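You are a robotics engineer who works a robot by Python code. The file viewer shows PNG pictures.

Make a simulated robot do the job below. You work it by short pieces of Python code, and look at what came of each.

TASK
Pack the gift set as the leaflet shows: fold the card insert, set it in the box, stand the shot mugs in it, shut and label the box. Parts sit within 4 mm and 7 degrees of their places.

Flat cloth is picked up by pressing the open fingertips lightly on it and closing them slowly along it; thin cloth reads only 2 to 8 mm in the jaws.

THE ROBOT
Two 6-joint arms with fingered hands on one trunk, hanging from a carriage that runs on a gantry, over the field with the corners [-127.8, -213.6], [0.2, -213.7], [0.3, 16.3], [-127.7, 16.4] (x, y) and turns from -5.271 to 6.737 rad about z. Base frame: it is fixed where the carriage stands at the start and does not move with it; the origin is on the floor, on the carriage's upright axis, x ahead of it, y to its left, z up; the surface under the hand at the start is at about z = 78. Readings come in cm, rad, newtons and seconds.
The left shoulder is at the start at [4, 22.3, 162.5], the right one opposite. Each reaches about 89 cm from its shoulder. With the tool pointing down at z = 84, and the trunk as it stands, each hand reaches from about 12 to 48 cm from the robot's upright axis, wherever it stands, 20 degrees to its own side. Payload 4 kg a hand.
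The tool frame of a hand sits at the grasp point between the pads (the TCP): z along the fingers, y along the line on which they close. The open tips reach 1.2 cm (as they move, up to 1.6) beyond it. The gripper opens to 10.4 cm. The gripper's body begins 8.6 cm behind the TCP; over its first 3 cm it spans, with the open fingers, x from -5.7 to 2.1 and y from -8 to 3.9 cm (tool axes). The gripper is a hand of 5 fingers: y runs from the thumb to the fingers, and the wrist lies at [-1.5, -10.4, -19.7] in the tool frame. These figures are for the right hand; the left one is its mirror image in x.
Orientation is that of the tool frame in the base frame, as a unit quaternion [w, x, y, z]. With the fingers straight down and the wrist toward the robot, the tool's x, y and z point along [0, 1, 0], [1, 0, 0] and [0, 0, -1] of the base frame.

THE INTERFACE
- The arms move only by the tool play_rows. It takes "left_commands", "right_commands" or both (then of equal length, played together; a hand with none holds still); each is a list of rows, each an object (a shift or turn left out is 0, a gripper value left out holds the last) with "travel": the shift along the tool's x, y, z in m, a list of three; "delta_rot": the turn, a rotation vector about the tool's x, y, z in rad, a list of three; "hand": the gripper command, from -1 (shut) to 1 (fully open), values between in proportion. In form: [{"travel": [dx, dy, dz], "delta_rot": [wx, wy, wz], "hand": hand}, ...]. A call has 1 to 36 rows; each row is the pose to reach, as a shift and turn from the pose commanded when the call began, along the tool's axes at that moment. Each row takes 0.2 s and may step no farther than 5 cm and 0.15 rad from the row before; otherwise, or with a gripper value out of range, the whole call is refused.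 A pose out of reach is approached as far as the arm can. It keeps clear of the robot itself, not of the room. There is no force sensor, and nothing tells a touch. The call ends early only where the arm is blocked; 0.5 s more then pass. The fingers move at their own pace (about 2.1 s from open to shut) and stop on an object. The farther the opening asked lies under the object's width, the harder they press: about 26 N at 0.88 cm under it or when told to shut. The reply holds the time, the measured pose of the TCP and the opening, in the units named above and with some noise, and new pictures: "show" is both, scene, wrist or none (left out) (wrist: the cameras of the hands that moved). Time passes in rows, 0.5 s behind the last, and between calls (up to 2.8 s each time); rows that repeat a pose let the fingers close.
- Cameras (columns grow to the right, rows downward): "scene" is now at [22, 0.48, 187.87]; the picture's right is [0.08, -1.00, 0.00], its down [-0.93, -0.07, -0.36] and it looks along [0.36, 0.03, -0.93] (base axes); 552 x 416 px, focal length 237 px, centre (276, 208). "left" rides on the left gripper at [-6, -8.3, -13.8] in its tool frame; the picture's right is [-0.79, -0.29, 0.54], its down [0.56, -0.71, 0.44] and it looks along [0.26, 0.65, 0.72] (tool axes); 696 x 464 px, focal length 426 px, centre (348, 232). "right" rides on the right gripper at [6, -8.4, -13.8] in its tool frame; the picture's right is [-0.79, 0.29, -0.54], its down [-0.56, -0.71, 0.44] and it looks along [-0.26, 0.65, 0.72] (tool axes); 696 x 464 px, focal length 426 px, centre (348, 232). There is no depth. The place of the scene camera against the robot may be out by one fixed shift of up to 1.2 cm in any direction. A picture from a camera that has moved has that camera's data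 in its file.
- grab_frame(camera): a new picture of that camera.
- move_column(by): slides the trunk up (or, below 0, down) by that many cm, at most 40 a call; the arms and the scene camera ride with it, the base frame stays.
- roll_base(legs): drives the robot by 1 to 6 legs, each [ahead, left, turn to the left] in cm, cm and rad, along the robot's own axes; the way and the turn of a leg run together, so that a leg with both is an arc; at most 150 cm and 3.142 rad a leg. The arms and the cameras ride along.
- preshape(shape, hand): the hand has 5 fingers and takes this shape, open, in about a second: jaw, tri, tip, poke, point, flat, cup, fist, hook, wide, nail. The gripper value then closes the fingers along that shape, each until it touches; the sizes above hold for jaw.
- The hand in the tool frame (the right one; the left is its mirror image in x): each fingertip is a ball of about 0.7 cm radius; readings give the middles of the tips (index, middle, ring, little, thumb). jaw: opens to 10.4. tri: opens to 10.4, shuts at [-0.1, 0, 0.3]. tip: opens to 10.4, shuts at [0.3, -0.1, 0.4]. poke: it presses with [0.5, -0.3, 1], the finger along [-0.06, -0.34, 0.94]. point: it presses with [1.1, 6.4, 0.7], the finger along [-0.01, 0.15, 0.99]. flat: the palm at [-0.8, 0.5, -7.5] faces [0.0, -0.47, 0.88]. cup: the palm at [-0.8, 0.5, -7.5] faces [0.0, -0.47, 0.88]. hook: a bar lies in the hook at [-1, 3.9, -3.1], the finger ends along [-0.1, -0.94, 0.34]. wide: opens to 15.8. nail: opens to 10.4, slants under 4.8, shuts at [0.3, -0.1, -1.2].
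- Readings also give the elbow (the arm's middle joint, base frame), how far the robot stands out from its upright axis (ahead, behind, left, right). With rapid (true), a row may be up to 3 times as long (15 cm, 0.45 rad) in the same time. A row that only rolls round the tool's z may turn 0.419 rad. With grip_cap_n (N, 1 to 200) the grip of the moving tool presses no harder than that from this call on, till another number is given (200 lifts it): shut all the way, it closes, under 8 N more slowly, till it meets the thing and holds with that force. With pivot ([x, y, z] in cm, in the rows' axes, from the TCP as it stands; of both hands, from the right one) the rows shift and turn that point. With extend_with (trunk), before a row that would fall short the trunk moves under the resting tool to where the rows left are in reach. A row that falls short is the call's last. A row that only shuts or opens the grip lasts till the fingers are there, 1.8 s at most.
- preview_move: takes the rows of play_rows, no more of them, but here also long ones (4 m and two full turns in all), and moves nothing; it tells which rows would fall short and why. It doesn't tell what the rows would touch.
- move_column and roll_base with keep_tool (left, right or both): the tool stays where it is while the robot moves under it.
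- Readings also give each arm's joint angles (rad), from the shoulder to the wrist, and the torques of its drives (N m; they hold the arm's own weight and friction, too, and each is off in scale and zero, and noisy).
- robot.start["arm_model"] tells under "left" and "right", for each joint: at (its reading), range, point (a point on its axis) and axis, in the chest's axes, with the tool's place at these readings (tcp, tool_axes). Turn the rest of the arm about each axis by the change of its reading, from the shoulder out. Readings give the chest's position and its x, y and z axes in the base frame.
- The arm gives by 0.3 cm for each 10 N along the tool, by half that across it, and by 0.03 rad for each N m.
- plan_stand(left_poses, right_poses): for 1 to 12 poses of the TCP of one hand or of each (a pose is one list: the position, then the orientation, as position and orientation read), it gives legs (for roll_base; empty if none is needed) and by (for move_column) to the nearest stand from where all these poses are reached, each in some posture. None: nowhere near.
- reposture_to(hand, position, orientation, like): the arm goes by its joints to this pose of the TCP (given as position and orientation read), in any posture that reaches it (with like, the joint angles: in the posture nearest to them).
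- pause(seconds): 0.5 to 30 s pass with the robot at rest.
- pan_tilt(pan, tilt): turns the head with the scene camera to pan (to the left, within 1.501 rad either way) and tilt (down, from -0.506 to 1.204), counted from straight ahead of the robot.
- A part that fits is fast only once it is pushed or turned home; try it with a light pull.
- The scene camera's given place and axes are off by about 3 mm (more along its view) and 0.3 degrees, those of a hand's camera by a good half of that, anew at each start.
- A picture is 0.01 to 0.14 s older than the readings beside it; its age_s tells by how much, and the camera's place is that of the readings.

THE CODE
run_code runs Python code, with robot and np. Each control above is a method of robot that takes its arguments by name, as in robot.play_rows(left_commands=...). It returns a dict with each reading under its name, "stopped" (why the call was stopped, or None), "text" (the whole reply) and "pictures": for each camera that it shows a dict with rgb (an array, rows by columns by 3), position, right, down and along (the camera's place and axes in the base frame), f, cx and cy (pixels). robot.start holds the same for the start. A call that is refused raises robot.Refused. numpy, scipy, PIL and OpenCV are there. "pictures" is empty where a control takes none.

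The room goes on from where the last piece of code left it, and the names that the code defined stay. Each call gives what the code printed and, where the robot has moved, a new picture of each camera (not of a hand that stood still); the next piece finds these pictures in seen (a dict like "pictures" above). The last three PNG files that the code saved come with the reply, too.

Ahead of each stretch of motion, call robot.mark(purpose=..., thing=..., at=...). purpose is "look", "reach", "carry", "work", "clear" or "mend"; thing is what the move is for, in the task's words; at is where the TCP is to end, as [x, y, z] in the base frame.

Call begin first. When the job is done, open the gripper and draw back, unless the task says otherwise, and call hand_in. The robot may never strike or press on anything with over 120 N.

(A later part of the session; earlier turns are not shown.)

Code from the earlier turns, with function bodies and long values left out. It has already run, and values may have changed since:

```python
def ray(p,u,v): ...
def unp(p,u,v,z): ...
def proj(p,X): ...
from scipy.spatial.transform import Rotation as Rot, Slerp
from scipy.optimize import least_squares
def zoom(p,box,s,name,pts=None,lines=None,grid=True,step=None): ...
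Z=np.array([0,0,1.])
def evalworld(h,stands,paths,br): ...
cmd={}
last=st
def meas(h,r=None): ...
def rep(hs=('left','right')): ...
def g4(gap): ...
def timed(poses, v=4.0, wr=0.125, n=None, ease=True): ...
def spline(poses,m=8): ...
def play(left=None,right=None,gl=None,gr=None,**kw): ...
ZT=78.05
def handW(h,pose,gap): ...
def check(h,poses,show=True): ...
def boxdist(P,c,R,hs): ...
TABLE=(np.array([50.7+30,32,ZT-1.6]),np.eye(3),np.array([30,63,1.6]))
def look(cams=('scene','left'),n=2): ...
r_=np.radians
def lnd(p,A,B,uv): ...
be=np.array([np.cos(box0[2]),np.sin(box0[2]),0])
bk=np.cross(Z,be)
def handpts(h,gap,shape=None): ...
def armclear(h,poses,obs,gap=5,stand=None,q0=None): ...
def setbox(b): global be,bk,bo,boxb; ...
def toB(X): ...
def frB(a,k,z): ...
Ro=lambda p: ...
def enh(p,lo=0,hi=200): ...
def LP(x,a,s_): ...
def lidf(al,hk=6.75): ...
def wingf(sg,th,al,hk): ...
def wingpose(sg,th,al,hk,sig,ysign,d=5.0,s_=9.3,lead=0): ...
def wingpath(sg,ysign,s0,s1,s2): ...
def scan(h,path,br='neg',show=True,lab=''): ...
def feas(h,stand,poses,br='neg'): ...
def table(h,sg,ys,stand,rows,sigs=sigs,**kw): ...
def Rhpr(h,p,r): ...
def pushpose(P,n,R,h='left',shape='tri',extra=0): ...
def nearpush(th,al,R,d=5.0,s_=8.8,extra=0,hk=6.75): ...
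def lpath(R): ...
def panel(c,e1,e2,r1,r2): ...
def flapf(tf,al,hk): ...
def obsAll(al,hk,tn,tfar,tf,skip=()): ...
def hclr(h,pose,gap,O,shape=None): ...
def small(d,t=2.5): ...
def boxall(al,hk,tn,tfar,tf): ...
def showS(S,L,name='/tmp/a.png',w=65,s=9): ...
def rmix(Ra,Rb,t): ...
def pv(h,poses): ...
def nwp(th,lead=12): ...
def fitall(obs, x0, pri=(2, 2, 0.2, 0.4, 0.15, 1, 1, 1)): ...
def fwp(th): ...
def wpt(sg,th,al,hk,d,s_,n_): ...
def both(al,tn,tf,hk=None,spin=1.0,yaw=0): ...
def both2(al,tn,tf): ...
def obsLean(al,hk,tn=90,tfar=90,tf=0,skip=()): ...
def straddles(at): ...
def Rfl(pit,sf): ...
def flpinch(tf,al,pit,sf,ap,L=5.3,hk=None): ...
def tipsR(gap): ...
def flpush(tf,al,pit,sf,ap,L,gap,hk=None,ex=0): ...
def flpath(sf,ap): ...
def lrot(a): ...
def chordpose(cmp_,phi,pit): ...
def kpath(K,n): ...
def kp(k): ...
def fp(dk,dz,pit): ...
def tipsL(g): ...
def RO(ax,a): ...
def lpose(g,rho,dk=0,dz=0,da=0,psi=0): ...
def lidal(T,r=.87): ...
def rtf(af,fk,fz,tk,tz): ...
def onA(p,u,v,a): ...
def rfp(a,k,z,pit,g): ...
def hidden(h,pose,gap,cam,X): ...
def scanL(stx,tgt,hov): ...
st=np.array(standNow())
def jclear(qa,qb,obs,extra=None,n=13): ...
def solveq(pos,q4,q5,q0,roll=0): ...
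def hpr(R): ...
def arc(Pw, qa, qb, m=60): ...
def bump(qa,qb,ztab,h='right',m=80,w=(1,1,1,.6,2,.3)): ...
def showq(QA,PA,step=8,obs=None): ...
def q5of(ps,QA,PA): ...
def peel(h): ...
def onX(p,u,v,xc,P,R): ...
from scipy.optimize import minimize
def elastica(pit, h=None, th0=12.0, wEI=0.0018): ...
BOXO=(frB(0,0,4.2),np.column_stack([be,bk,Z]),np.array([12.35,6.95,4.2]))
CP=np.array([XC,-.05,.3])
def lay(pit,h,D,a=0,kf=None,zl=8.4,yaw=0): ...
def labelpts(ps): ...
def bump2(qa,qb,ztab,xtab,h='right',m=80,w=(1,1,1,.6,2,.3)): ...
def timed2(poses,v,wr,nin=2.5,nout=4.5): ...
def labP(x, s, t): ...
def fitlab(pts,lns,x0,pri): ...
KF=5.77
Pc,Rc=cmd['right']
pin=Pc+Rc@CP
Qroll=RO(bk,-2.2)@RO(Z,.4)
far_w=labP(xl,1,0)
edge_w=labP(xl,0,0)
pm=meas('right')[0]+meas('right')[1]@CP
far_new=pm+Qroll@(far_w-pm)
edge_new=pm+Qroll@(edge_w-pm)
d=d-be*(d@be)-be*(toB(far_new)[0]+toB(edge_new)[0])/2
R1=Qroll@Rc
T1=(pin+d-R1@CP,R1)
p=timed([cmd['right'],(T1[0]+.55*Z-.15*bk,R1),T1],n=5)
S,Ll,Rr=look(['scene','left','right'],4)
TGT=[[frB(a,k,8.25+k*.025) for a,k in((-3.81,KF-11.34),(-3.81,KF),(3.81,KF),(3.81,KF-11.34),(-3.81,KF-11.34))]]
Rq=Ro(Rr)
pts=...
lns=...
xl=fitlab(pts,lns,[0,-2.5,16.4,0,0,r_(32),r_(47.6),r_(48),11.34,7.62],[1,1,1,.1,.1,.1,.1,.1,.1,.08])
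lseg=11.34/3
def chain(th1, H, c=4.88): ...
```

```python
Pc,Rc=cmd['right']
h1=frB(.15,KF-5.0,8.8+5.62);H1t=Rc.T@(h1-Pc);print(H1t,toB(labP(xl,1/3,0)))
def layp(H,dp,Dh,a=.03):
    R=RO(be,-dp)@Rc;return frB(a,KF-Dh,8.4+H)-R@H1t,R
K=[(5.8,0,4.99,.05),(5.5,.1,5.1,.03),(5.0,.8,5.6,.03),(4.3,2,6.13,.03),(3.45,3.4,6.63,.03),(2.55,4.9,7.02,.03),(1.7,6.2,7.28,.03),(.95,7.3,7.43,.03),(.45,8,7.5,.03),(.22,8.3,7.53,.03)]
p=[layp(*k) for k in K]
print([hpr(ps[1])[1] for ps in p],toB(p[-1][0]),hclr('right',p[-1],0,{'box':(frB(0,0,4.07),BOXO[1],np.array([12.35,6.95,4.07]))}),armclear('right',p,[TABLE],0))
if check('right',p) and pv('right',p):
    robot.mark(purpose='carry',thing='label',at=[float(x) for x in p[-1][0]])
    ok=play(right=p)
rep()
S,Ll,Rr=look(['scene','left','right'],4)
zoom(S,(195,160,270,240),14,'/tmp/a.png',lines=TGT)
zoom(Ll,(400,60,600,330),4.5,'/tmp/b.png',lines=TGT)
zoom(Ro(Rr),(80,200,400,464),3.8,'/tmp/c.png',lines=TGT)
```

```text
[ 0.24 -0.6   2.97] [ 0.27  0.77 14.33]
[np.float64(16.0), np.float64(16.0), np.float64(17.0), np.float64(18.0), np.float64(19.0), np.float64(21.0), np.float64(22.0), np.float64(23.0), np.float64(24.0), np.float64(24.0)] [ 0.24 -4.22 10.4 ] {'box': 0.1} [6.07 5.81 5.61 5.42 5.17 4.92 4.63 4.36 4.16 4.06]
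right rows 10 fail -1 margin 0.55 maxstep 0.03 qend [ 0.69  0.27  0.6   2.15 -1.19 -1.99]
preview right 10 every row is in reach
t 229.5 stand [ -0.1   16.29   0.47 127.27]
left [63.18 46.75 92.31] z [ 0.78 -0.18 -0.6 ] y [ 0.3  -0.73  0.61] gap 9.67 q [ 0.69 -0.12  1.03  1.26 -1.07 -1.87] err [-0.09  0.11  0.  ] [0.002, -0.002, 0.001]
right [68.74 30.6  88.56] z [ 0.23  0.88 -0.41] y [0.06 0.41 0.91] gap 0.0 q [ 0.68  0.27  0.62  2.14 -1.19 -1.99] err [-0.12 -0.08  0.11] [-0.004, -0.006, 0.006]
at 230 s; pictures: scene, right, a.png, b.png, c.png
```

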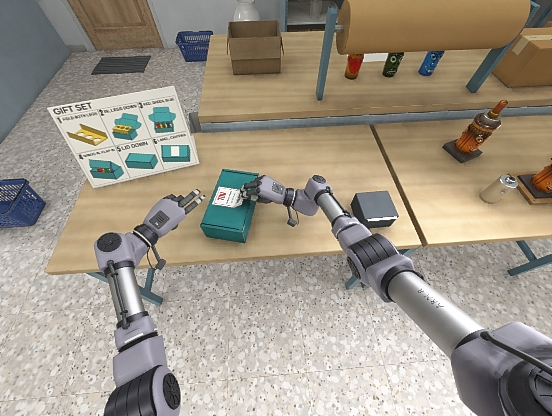

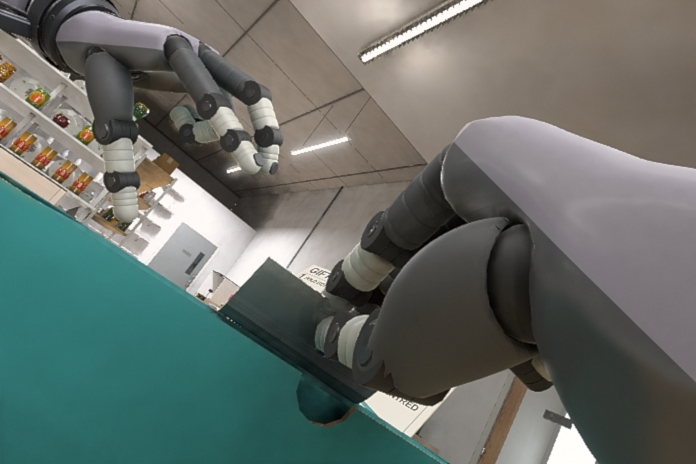

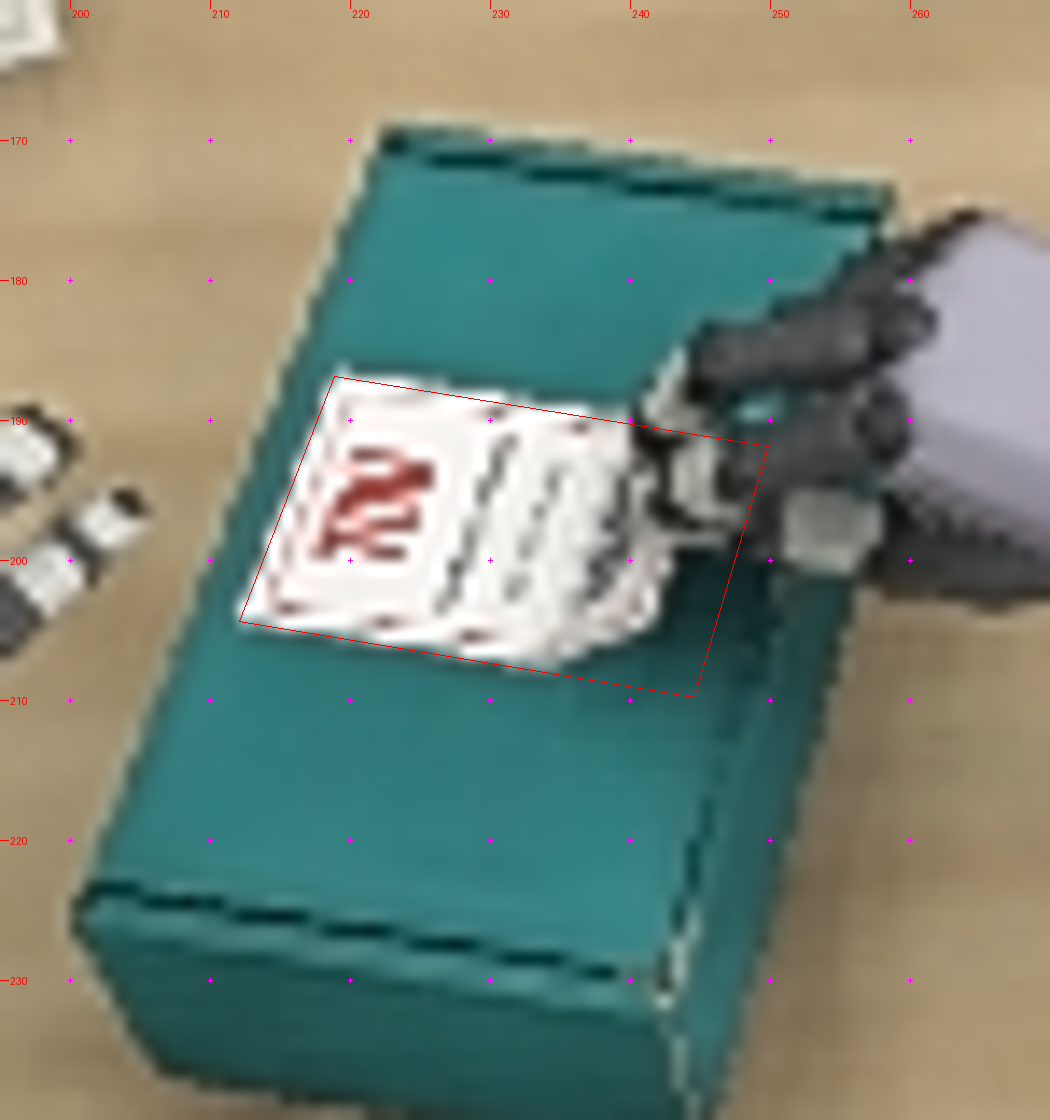

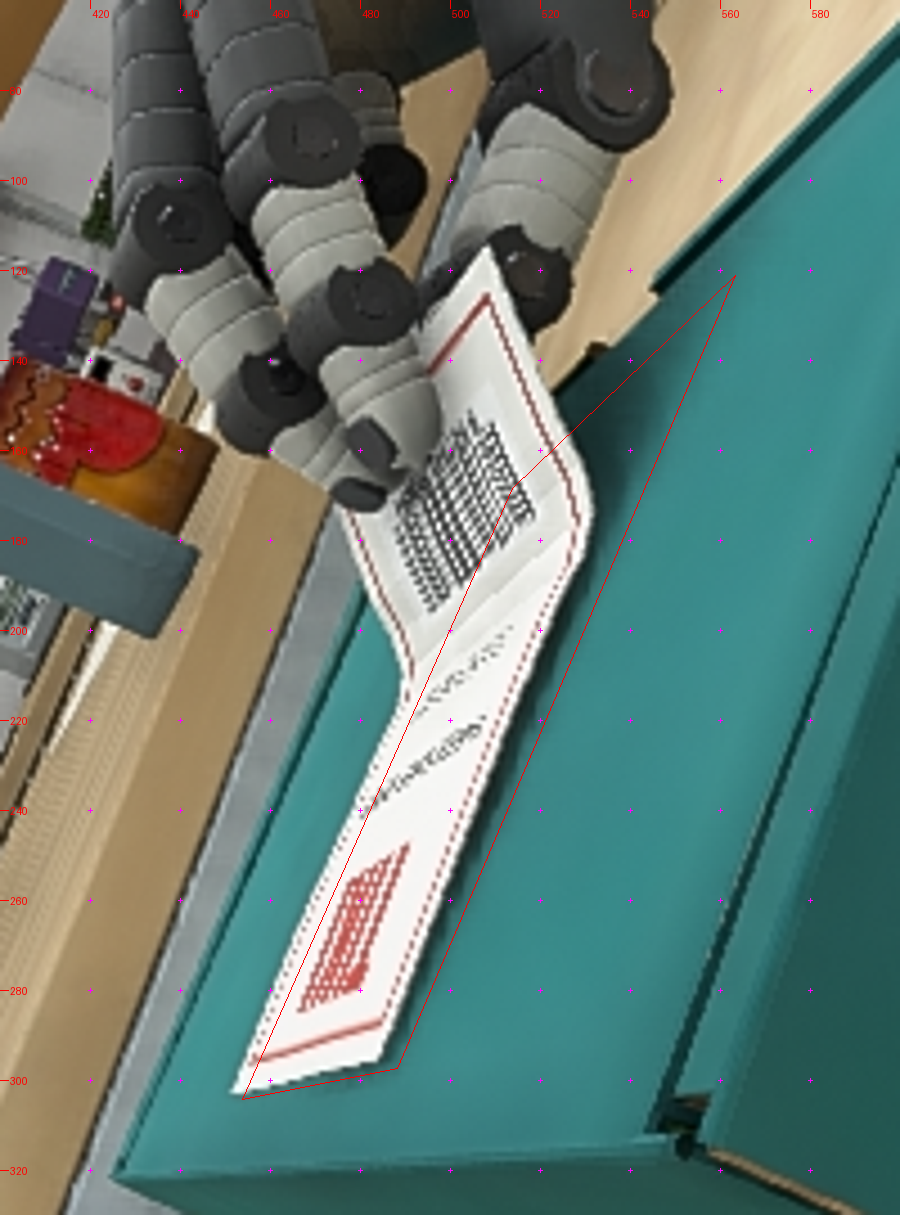

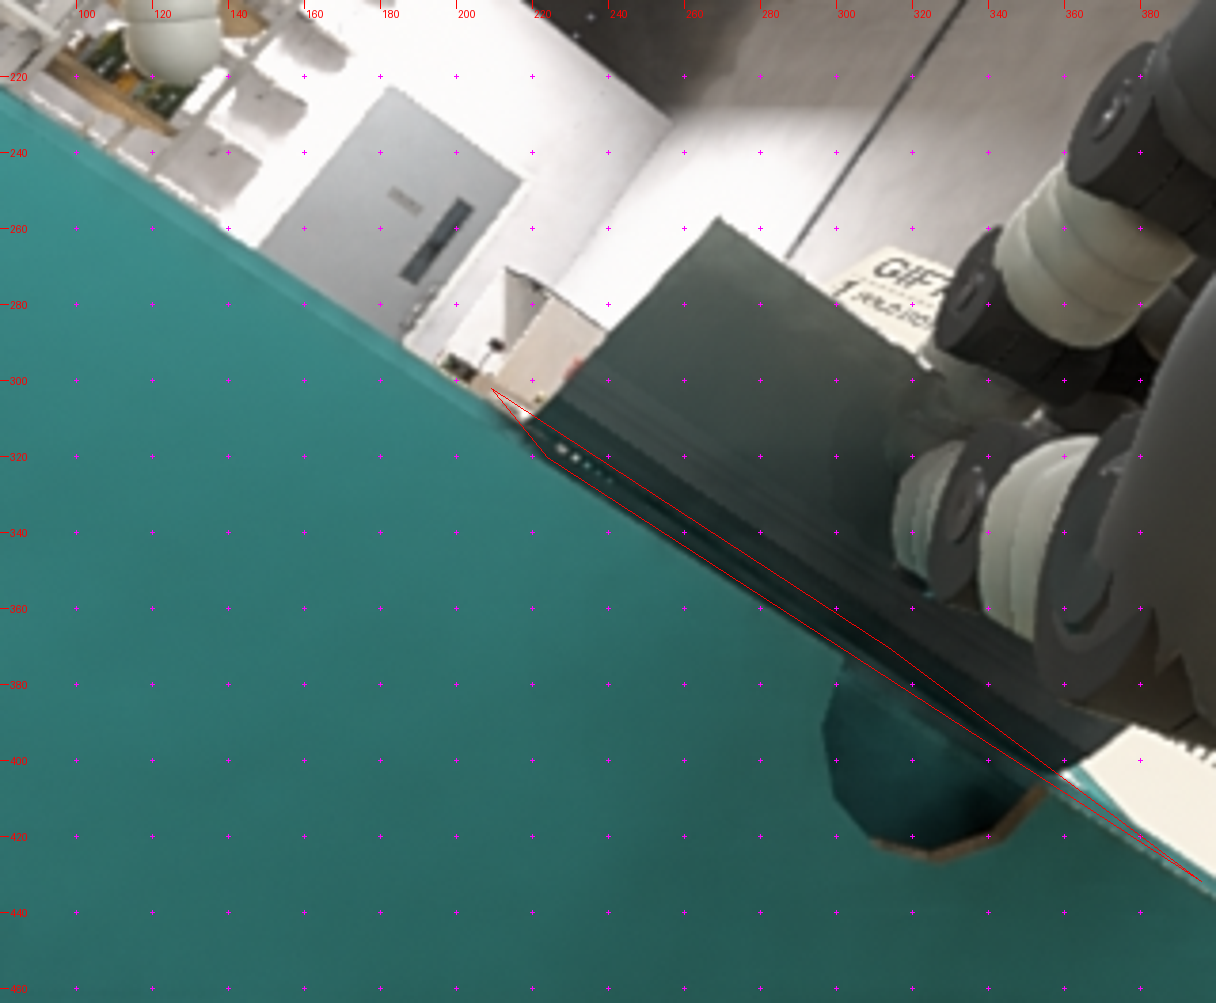

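```python
Rq=Ro(Rr)
def onK(p,u,v,k):
    d=ray(p,u,v);d=d[1] if isinstance(d,tuple) else d;o=np.array(p['position']);t=(k-(o-frB(0,0,0))@bk)/(d@bk);return toB(o+t*d)
print('notch',onK(Rq,303,372,-6.93),onK(Rq,356,407,-6.93),'label',onK(Rq,219,310,-1.9),onK(Rq,360,402,-1.9))
print('left cam',onA(Ll,484.3,295.5,-3.75),onA(Ll,451.5,302.7,3.87),onA(Ll,425,321,12.35))
Pl2,Rl2=cmd['left'];IT=np.array([-1.03,5.5,.42])
def lix(a,k,z,R=None):
    R=Rl2 if R is None else R;return frB(a,k,z)-R@IT,R
print(toB(Pl2+Rl2@IT))
W=[cmd['left'],lix(-3.6,4.7,13.2),lix(-1.7,3.95,10.6),lix(-1.5,3.9,9.5),lix(-1.5,3.9,8.65)]
pl=timed2(spline(W),v=2.2,wr=.1,nin=2.2,nout=5)
print([toB(ps[0]+ps[1]@IT) for ps in pl])
L=handpts('left',9.6);Pw=L[:,:3]@pl[-1][1].T+pl[-1][0];d=boxdist(Pw,*BOXO)-L[:,3];print(np.round(d,1),hclr('left',pl[-1],9.6,{'t':TABLE}),armclear('left',pl,[TABLE],9.6)[-1])
check('left',pl);pv('left',pl)
```

```text
notch [-0.98 -6.93  8.11] [ 1.21 -6.93  8.1 ] label [-3.81 -1.9   8.31] [ 3.77 -1.9   8.31]
left cam [-3.75  5.75  8.61] [3.87 5.72 8.57] [12.35  6.98  8.47]
[-6.59  5.57 16.85]
[array([-6.18,  5.47, 16.38]), array([-5.27,  5.23, 15.3 ]), array([-4.2 ,  4.9 , 13.96]), array([-3.12,  4.52, 12.64]), array([-2.12,  4.11, 11.45]), array([-1.62,  3.93, 10.32]), array([-1.5 ,  3.9 ,  9.42]), array([-1.5 ,  3.9 ,  8.86]), array([-1.5 ,  3.9 ,  8.65])]
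[ 2.1  1.9  1.8  1.3  0.8  0.2 -0.5  3.2  3.   2.8  2.4  1.9  1.2  0.5  4.6  3.5  2.5  2.4  2.7  2.9  3.1  6.2  5.2  4.2  4.1  4.2  4.7  5.1  1.6  1.3  1.7
  2.5  3.3  3.6  3.9  1.7  4.5  3.1  5.   6.8 10.3  8.2 10.1] {'t': 1.7} 1.7463560665905304
left rows 9 fail 3 margin 0.25 maxstep 0.20 qend [ 0.83 -0.15  0.58  1.43 -0.89 -2.22]
preview left 9 left hand would fall short: row 5, 6, 7, 8, 9 (row 5: the arm is stretched; short by 1.7 cm and 0.0 rad; the last pose is in reach with the trunk moved by -20.0 cm; with extend_with the robot looks for a place from which the rows are in reach)
at 230 s; pictures: scene
```

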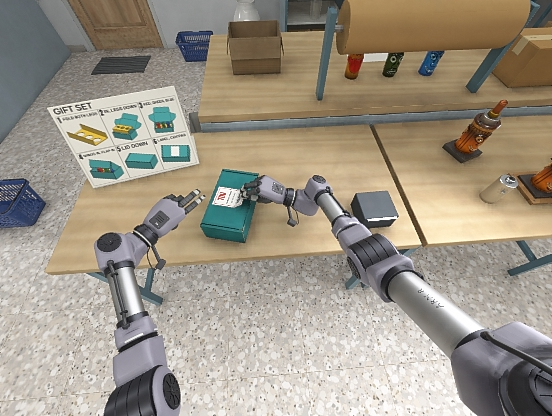

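```python
BX=(frB(0,0,4.19),BOXO[1],np.array([12.35,6.95,4.19]));cands=[]
def tipsLL(g):
    s_=g/10.4;return np.array([[-(.6+.5*s_),.7+5.15*s_,.42],[1,.7+5.15*s_,.42]])
for hd in(-20,-12,-4,4,12,20):
  for pit in(28,35,42,50):
    for rl in(0,10,20,30,40):
      R=Rhpr(hd,pit,rl)
      for g in(3,5,7,9.6):
        T=tipsLL(g)@R.T;i=T[:,2].argmin()
        for a,k in((-2.2,3.8),):
            P=frB(a,k,8.7)-T[i];L=handpts('left',g);Pw=L[:,:3]@R.T+P;d=boxdist(Pw,*BX)-L[:,3];dt=boxdist(Pw,*TABLE)-L[:,3]
            oth=np.delete(d,[5,6,12,13]).min()
            if oth>.45 and dt.min()>1.5:cands.append((hd,pit,rl,g,a,k,round(oth,1),round(abs(T[0,2]-T[1,2]),1),(P,R)))
print(len(cands))
mg,Q=evalworld('left',[st]*len(cands),[[c[-1],(c[-1][0]+2*Z,c[-1][1])] for c in cands],'neg')
idx=[i for i in range(len(cands)) if mg[i]>.08]
idx.sort(key=lambda i:-min(Q[i,0,2]-.3,(Q[i,0,1]+.4)*3.5))
for i in idx[:14]:print(cands[i][:-1],round(mg[i],2),Q[i,0])
print(hpr(Rl2),np.degrees(np.arccos(Rl2[:,1]@Rhpr(*hpr(Rl2)[:2],0)[:,1])))
```

```text
23
(-4, 50, 40, 9.6, -2.2, 3.8, np.float64(0.7), np.float64(0.9)) 0.14 [ 0.77 -0.25  0.75  0.98 -0.82 -1.76]
[-13.  37.  31.] 39.8607004161246
at 230 s; pictures: none, as the robot has not moved
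```

```python
cands=[]
for hd in(-16,-10,-4,2,8,14):
  for pit in(38,44,50,56,62):
    for rl in(25,32,40,48,55):
      R=Rhpr(hd,pit,rl)
      for g in(0,6,8,9.6):
        T=tipsLL(g)@R.T;i=T[:,2].argmin()
        for a,k in((-2.2,3.9),(-2.2,4.6)):
            P=frB(a,k,8.7)-T[i];L=handpts('left',g);Pw=L[:,:3]@R.T+P;d=boxdist(Pw,*BX)-L[:,3];dt=boxdist(Pw,*TABLE)-L[:,3]
            oth=np.delete(d,[5,6,12,13]+([33,34] if g==0 else [])).min()
            if oth>.35 and dt.min()>1.2:cands.append((hd,pit,rl,g,a,k,round(float(oth),1),round(float(dt.min()),1),round(float(abs(T[0,2]-T[1,2])),1),(P,R)))
print(len(cands))
mg,Q=evalworld('left',[st]*len(cands),[[c[-1],(c[-1][0]+2*Z,c[-1][1])] for c in cands],'neg')
idx=[i for i in range(len(cands)) if mg[i]>.08]
idx.sort(key=lambda i:-min(Q[i,0,2]-.3,(Q[i,0,1]+.4)*3.2))
for i in idx[:16]:print(cands[i][:-1],round(mg[i],2),Q[i,0])
```

```text
580
(2, 44, 48, 9.6, -2.2, 4.6, 1.0, 3.3, 1.1) 0.15 [ 0.74 -0.24  0.78  1.05 -0.77 -1.93]
(2, 44, 48, 8, -2.2, 4.6, 0.8, 4.1, 1.1) 0.13 [ 0.74 -0.25  0.78  1.03 -0.77 -1.92]
(2, 44, 48, 9.6, -2.2, 3.9, 0.4, 3.3, 1.1) 0.13 [ 0.72 -0.25  0.82  1.02 -0.78 -1.91]
(8, 38, 55, 9.6, -2.2, 4.6, 0.6, 3.8, 1.3) 0.13 [ 0.67 -0.25  0.87  1.05 -0.72 -2.06]
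(-10, 56, 25, 9.6, -2.2, 4.6, 0.6, 2.8, 0.5) 0.13 [ 0.75 -0.26  0.78  0.88 -0.8  -1.47]
(2, 50, 48, 9.6, -2.2, 4.6, 1.3, 3.9, 1.0) 0.13 [ 0.76 -0.26  0.78  0.89 -0.82 -1.75]
(-4, 50, 40, 9.6, -2.2, 3.9, 0.7, 3.1, 0.9) 0.14 [ 0.77 -0.24  0.74  0.99 -0.82 -1.76]
(-4, 50, 40, 8, -2.2, 3.9, 0.4, 3.8, 0.8) 0.13 [ 0.78 -0.26  0.74  0.97 -0.81 -1.75]
(2, 44, 48, 8, -2.2, 3.9, 0.4, 4.1, 1.1) 0.12 [ 0.72 -0.26  0.81  1.   -0.77 -1.9 ]
(2, 44, 55, 8, -2.2, 3.9, 1.1, 4.8, 1.2) 0.13 [ 0.79 -0.25  0.73  1.   -0.83 -1.99]
(-4, 56, 40, 9.6, -2.2, 3.9, 1.1, 3.8, 0.7) 0.12 [ 0.8  -0.27  0.74  0.84 -0.86 -1.6 ]
(2, 44, 55, 9.6, -2.2, 3.9, 1.1, 4.2, 1.2) 0.15 [ 0.79 -0.24  0.73  1.01 -0.83 -2.  ]
(2, 38, 48, 9.6, -2.2, 4.6, 0.7, 2.9, 1.2) 0.17 [ 0.74 -0.21  0.73  1.26 -0.75 -2.16]
(2, 44, 48, 6, -2.2, 4.6, 0.4, 5.0, 1.0) 0.12 [ 0.75 -0.27  0.78  1.01 -0.76 -1.91]
(2, 38, 55, 8, -2.2, 3.9, 0.6, 4.4, 1.3) 0.15 [ 0.77 -0.23  0.72  1.16 -0.8  -2.18]
(2, 44, 55, 6, -2.2, 3.9, 0.6, 5.5, 1.1) 0.12 [ 0.79 -0.27  0.73  0.98 -0.82 -1.97]
at 230 s; pictures: none, as the robot has not moved
```

```python
RL=Rhpr(2,44,48);Rmid=Slerp([0,1],Rot.from_matrix([Rl2,RL]))(.65).as_matrix()
W=[cmd['left'],lix(-4.0,4.9,13.2,Rmid),lix(-2.35,4.25,10.6,RL),lix(-2.2,4.2,9.5,RL),lix(-2.2,4.2,8.55,RL)]
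pl=timed2(spline(W),v=2.2,wr=.1,nin=2.2,nout=5)
for ps in pl:
    L=handpts('left',9.6);Pw=L[:,:3]@ps[1].T+ps[0];d=boxdist(Pw,*BX)-L[:,3];print(toB(ps[0]+ps[1]@IT),round(np.delete(d,[5,6,12,13]).min(),1),end='; ')
if check('left',pl) and pv('left',pl):
    robot.mark(purpose='work',thing='label',at=[float(x) for x in pl[-1][0]])
    ok=play(left=pl)
rep()
S,Ll,Rr=look(['scene','left','right'],3)
zoom(S,(195,160,270,240),14,'/tmp/a.png',lines=TGT)
print(last['left_fingertips'])
```

```text
[-6.13  5.47 16.23] 5.7; [-5.11  5.21 14.8 ] 5.0; [-3.9   4.87 13.05] 3.9; [-2.79  4.42 11.54] 2.5; [-2.28  4.23 10.28] 1.6; [-2.2   4.2   9.35] 1.1; [-2.2   4.2   8.77] 0.7; [-2.2   4.2   8.55] 0.6; left rows 8 fail -1 margin 0.14 maxstep 0.10 qend [ 0.73 -0.24  0.79  1.04 -0.77 -1.93]
preview left 8 every row is in reach
t 231.6 stand [ -0.1   16.3    0.47 127.28]
left [65.91 44.12 85.02] z [ 0.72  0.02 -0.69] y [ 0.49 -0.72  0.49] gap 9.67 q [ 0.72 -0.24  0.81  1.04 -0.78 -1.92] err [-0.21 -0.01  0.22] [-0.009, -0.001, 0.002]
right [68.78 30.59 88.45] z [ 0.23  0.88 -0.42] y [0.06 0.41 0.91] gap 0.0 q [ 0.68  0.27  0.62  2.14 -1.18 -1.98] err [-0.08 -0.09  0.  ] [-0.007, -0.006, 0.006]
[[-1.11, 5.4, 0.51], [0.99, 5.59, 0.36], [2.58, -0.68, -5.51], [4.13, -1.0, -6.19], [-0.09, -5.41, 0.38]]
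at 232 s; pictures: scene, left, a.png
```

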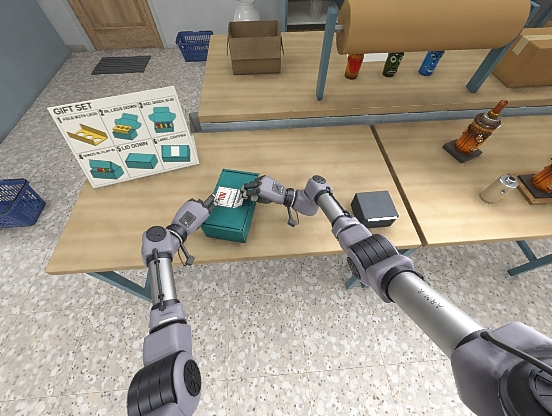

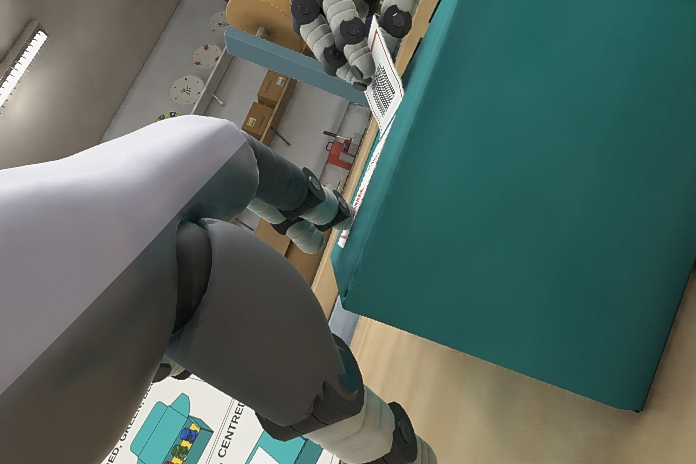

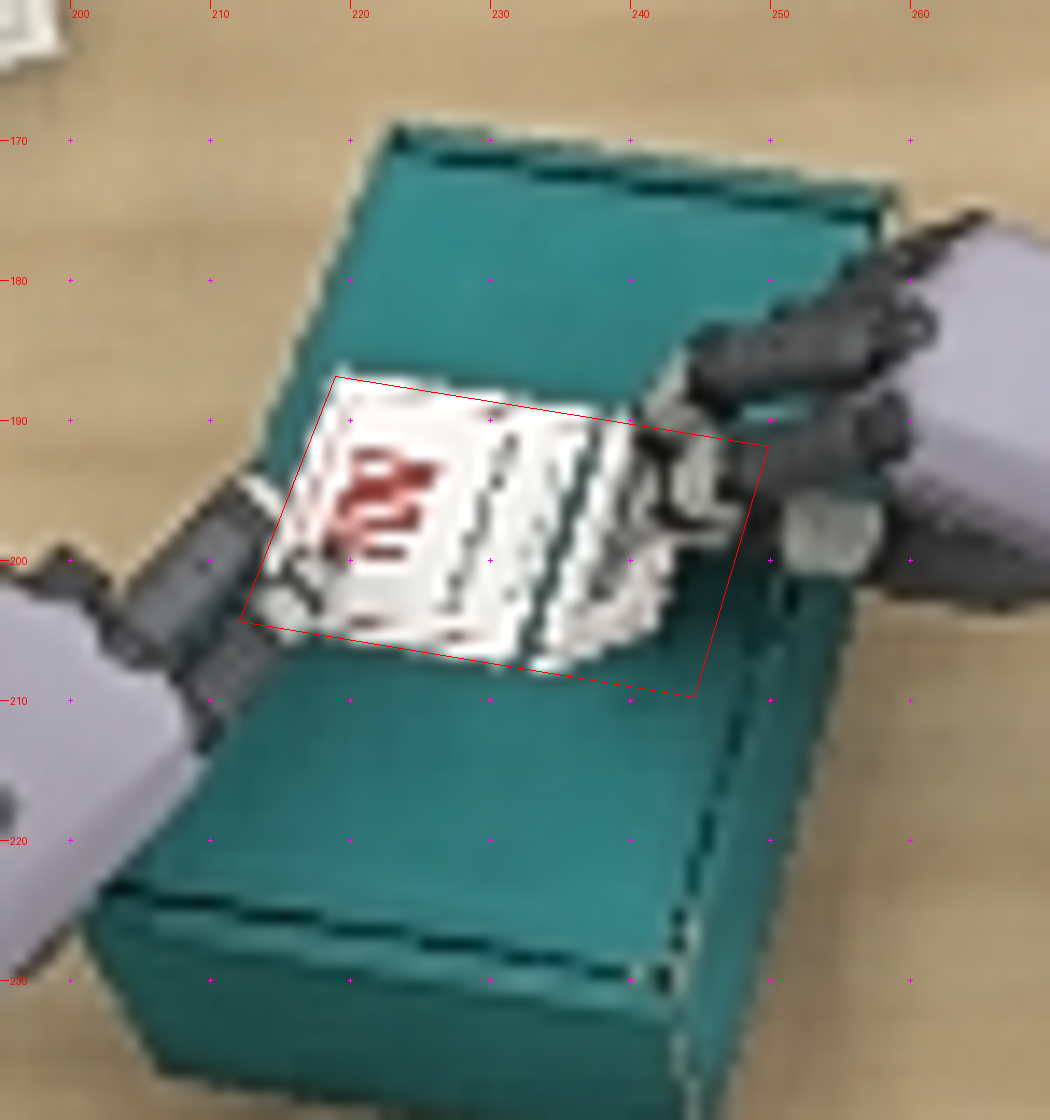

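```python
zoom(Ll,(320,0,440,260),4.6,'/tmp/b.png')
zoom(Rr,(150,200,420,440),4,'/tmp/c.png')
P,R=meas('left');print(toB(P+R@np.array(last['left_fingertips'][0])),last['left_joint torques'])
```

```text
[-2.43  4.17  8.66] [15.5, -3.31, 0.33, 6.15, -0.3, 0.07, -0.12]
at 232 s; pictures: b.png, c.png
```

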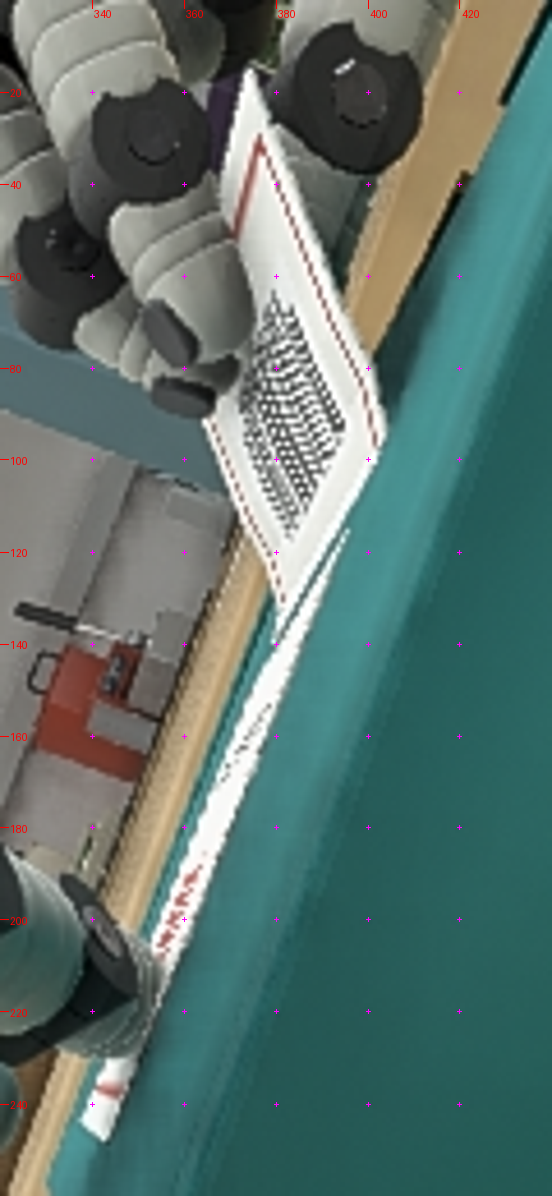

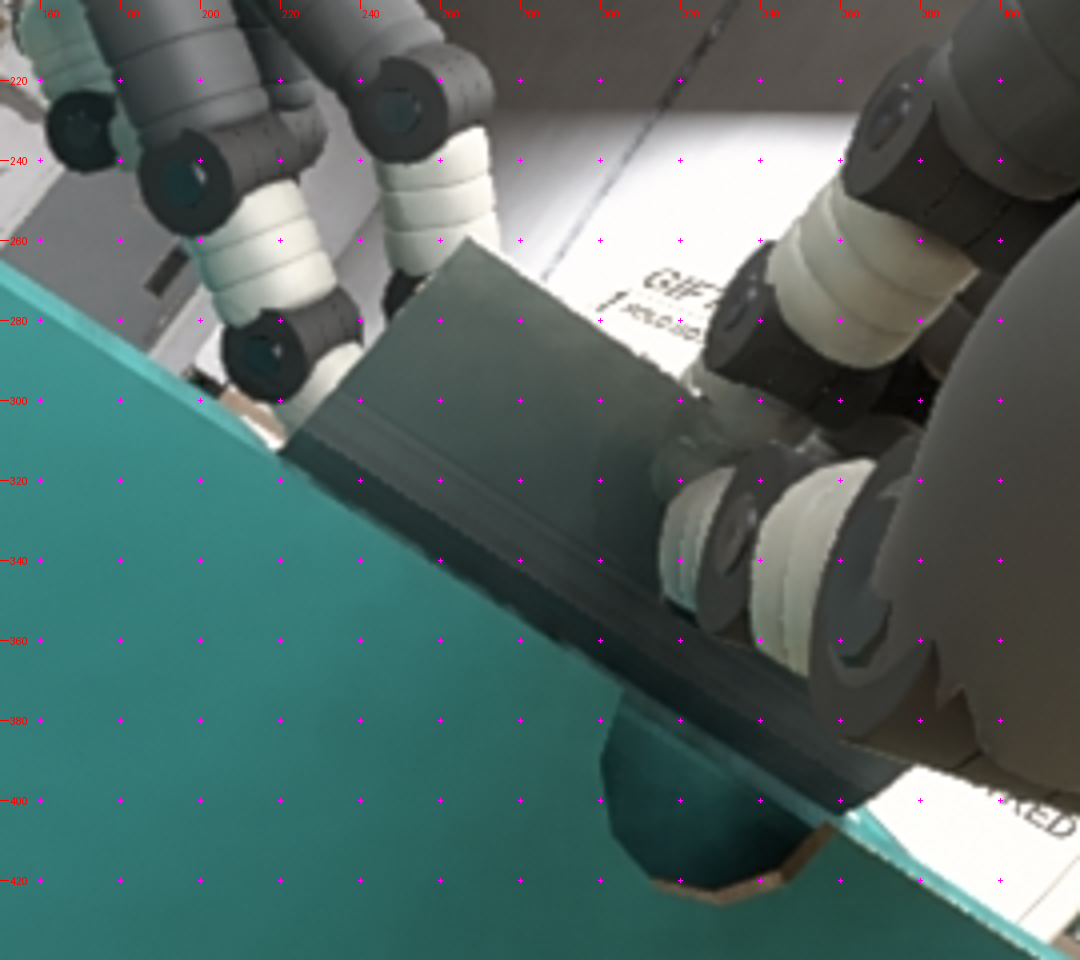

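```python
TT=np.array([0,-.62,.28])
def thp(a,k,z,hd,pit,g=0):
    R=Rhpr(hd,pit,0);return frB(a,k,z)-R@np.array([0,-.62-5.3*g/10.4,.28]),R
Pl_,rl_=handW('left',cmd['left'],9.6)
for hd in(55,65,75):
  for pit in(42,50,58):
    pa=[thp(1,2.8,11,hd,pit),thp(1,2.8,8.6,hd,pit),thp(.5,-5,8.5,hd,pit)];mg,Q=evalworld('right',[st],[pa],'neg')
    Pr_,rr_=handW('right',pa[1],0);dd=(np.linalg.norm(Pr_[:,None]-Pl_[None],axis=2)-rr_[:,None]-rl_[None]).min()
    L=handpts('right',0);Pw=L[:,:3]@pa[1][1].T+pa[1][0];d=boxdist(Pw,*BX)-L[:,3]
    print(hd,pit,mg,Q[0,1],'hands %.1f'%dd,'box',np.round(d[30:35],1),round(np.delete(d,[33,34]).min(),1))
P,R=meas('right');print([toB(P+R@np.array(t)) for t in last['right_fingertips']],last['right_fingertips'])
```

```text
55 42 [0.4] [ 0.51  0.01  1.16  1.23 -0.53 -1.22] hands 1.6 box [ 1.6  0.6 -0.3 -0.5 -0.6] -0.3
55 50 [0.36] [ 0.54 -0.03  1.18  0.89 -0.6  -0.93] hands 1.6 box [ 2.5  1.3  0.1 -0.2 -0.6] 0.1
55 58 [0.33] [ 0.59 -0.06  1.15  0.65 -0.7  -0.75] hands 1.5 box [ 3.3  1.9  0.5 -0.  -0.6] 0.1
65 42 [0.48] [ 0.61  0.09  0.99  1.47 -0.72 -1.42] hands 1.5 box [ 1.6  0.6 -0.3 -0.5 -0.6] -0.3
65 50 [0.44] [ 0.63  0.05  1.05  1.15 -0.76 -1.16] hands 1.5 box [ 2.5  1.3  0.1 -0.2 -0.6] 0.1
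65 58 [0.4] [ 0.66  0.01  1.05  0.91 -0.83 -0.98] hands 1.4 box [ 3.3  1.9  0.5 -0.  -0.6] 0.1
75 42 [0.54] [ 0.81  0.14  0.63  1.65 -0.94 -1.66] hands 1.4 box [ 1.6  0.6 -0.3 -0.5 -0.6] -0.3
75 50 [0.5] [ 0.77  0.1   0.79  1.36 -0.93 -1.4 ] hands 1.4 box [ 2.5  1.3  0.1 -0.2 -0.6] 0.1
75 58 [0.46] [ 0.79  0.06  0.84  1.11 -0.96 -1.22] hands 1.2 box [ 3.3  1.9  0.5 -0.  -0.6] 0.1
[array([-0.32, -3.85, 10.5 ]), array([ 1.19, -3.78, 10.53]), array([  2.86, -10.48,  12.9 ]), array([  4.45, -10.86,  12.88]), array([ 0.26, -4.33,  9.81])] [[0.49, 0.31, 0.39], [-1.02, 0.29, 0.44], [-2.66, -0.42, -6.63], [-4.24, -0.67, -6.97], [-0.05, -0.54, 0.24]]
at 232 s; pictures: none, as the robot has not moved
```

```python
Pc,Rc=cmd['right'];yv=Rc[:,1]
seq=[(.6,0.05,0,0),(1.4,.55,0,0),(1.9,1.0,-.5,0),(1.9,1.05,-1.6,0),(1.9,1.05,-2.7,.15),(1.9,1.05,-3.4,.8),(1.6,.9,-3.5,1.9)]
p=[(Pc+dy*yv+dk*bk+dz*Z,Rc) for g,dy,dk,dz in seq];G=[s[0] for s in seq]
p[-1]=(p[-1][0],RO(be,-4)@Rc)
print([toB(ps[0]+ps[1]@np.array([0,-.62-5.3*g/10.4,.28]))[1:] for ps,g in zip(p,G)])
pl=[lix(-2.2,4.2,8.45,RL),lix(-2.2,4.2,8.35,RL)]
if check('right',p):
    robot.mark(purpose='clear',thing='label',at=[float(x) for x in p[-1][0]])
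    ok=play(left=pl,right=p,gr=[g4(g) for g in G])
rep()
S,Ll,Rr=look(['scene','left','right'],3)
zoom(S,(195,160,270,240),14,'/tmp/a.png',lines=TGT)
zoom(Ll,(320,0,480,320),3.6,'/tmp/b.png')
print(last['left_fingertips'],last['left_joint torques'])
```

```text
[array([-4.33,  9.48]), array([-4.29,  9.57]), array([-4.71,  9.75]), array([-5.79,  9.79]), array([-6.89,  9.94]), array([-7.59, 10.59]), array([-7.79, 11.72])]
right rows 7 fail -1 margin 0.57 maxstep 0.17 qend [ 0.49  0.34  1.07  2.04 -1.03 -1.68]
t 234.4 stand [ -0.11  16.29   0.47 127.27]
left [65.84 44.1  84.52] z [ 0.72  0.02 -0.7 ] y [ 0.49 -0.72  0.48] gap 9.67 q [ 0.72 -0.24  0.8   1.04 -0.78 -1.92] err [-0.28 -0.03 -0.08] [-0.002, 0.002, 0.002]
right [68.   27.39 91.21] z [ 0.22  0.85 -0.47] y [0.08 0.47 0.88] gap 1.27 q [ 0.49  0.35  1.07  2.05 -1.04 -1.69] err [-0.03 -0.27  0.04] [-0.0, -0.003, 0.004]
[[-1.02, 4.96, 0.51], [0.99, 5.59, 0.36], [2.58, -0.68, -5.51], [4.13, -1.0, -6.19], [-0.09, -5.41, 0.38]] [18.97, -5.05, 0.35, 8.26, 0.36, 0.28, 0.08]
at 235 s; pictures: scene, right, left, a.png, b.png
```

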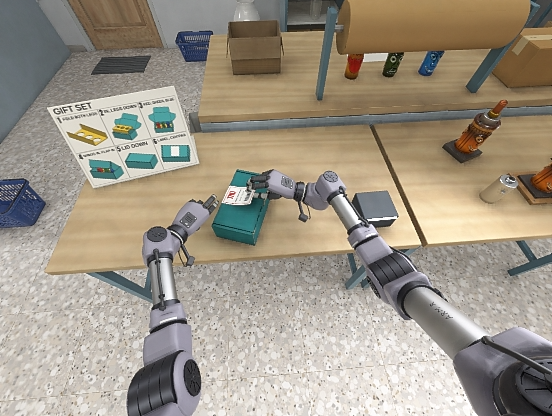

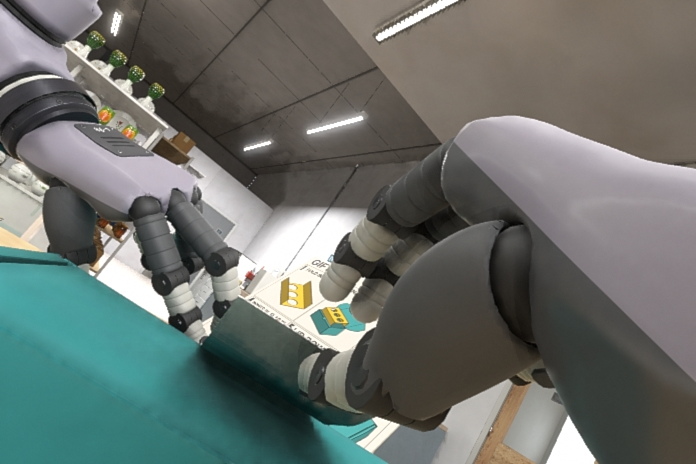

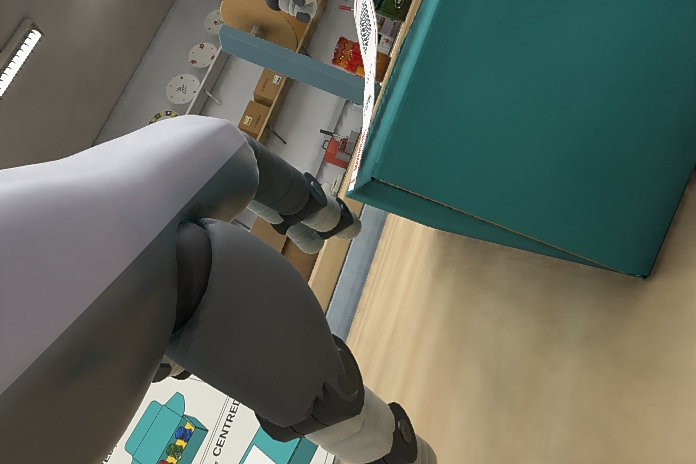

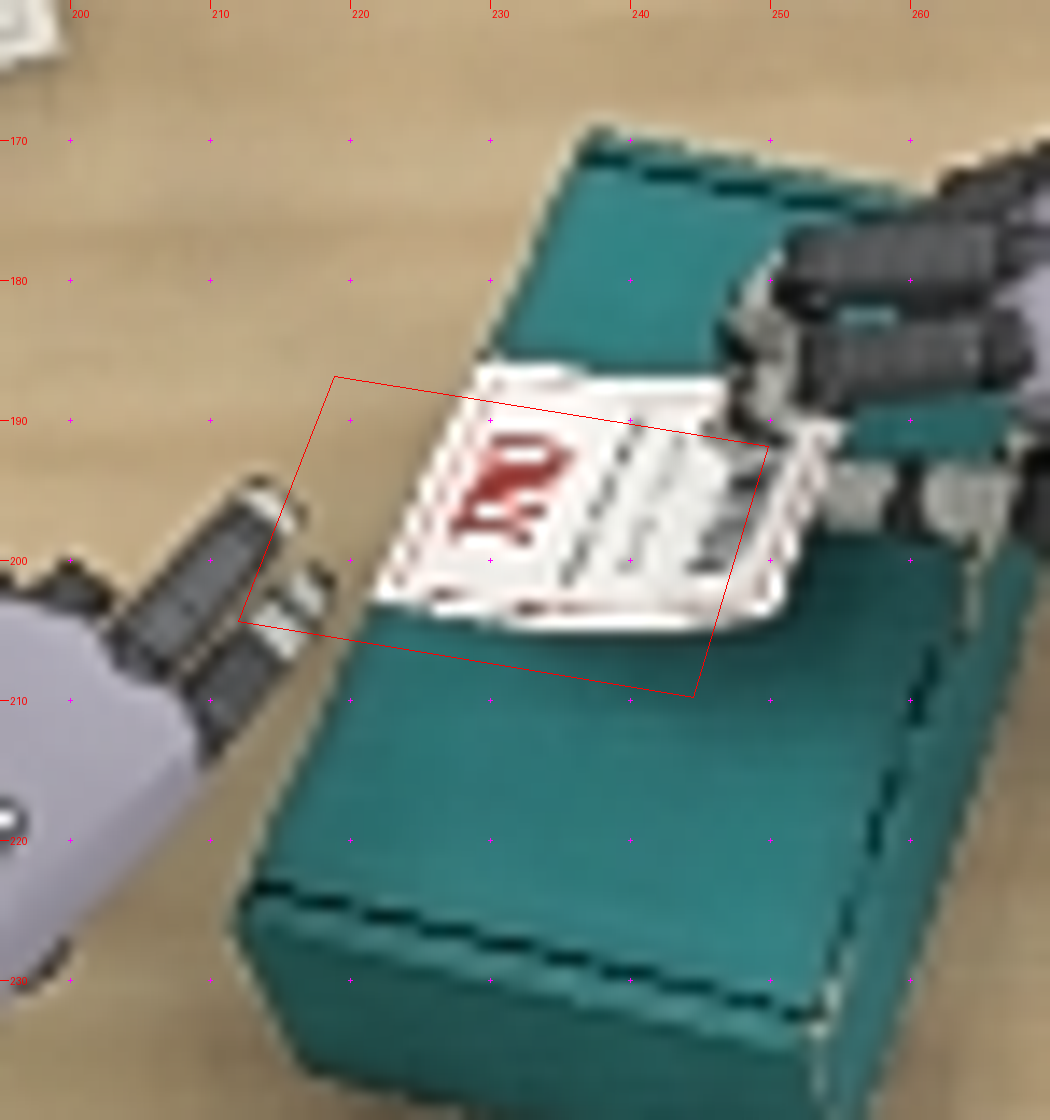

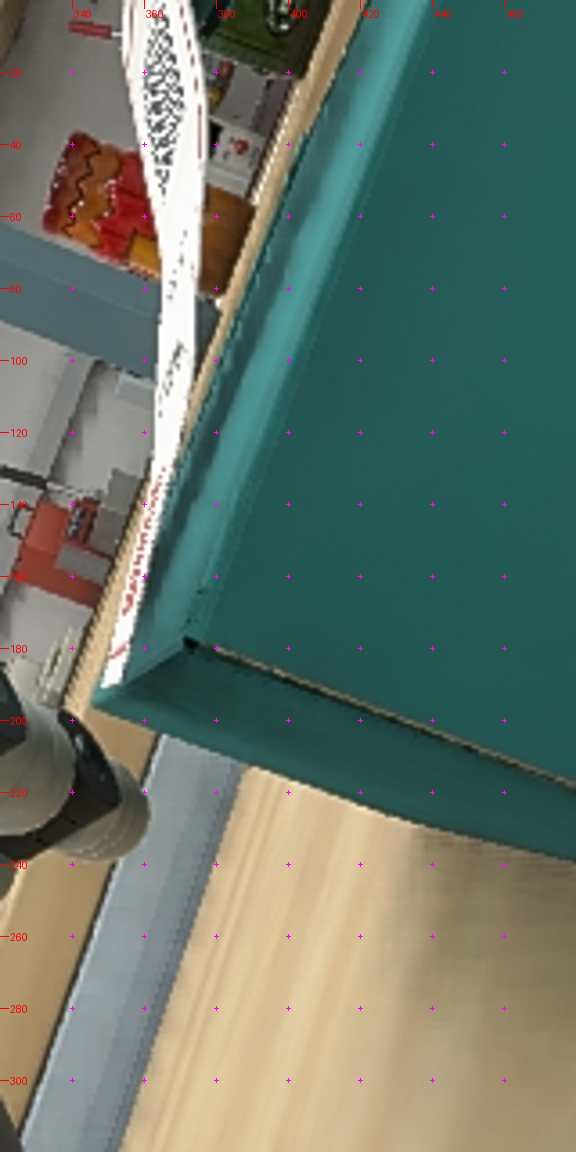

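```python
boxprev=boxb.copy()
zoom(S,(205,160,280,250),13,'/tmp/a.png')
zoom(Ll,(330,100,420,220),9,'/tmp/b.png')
zoom(Rr,(150,240,420,464),4.5,'/tmp/c.png')
print(last['right_fingertips'],last['right_joint torques'])
```

```text
[[0.77, 1.28, 0.45], [-1.06, 1.33, 0.36], [-2.55, -0.66, -5.57], [-4.22, -0.97, -6.34], [0.12, -1.34, 0.16]] [17.17, 8.02, -0.39, 6.17, 1.21, -0.15, 0.14]
at 235 s; pictures: a.png, b.png, c.png
```

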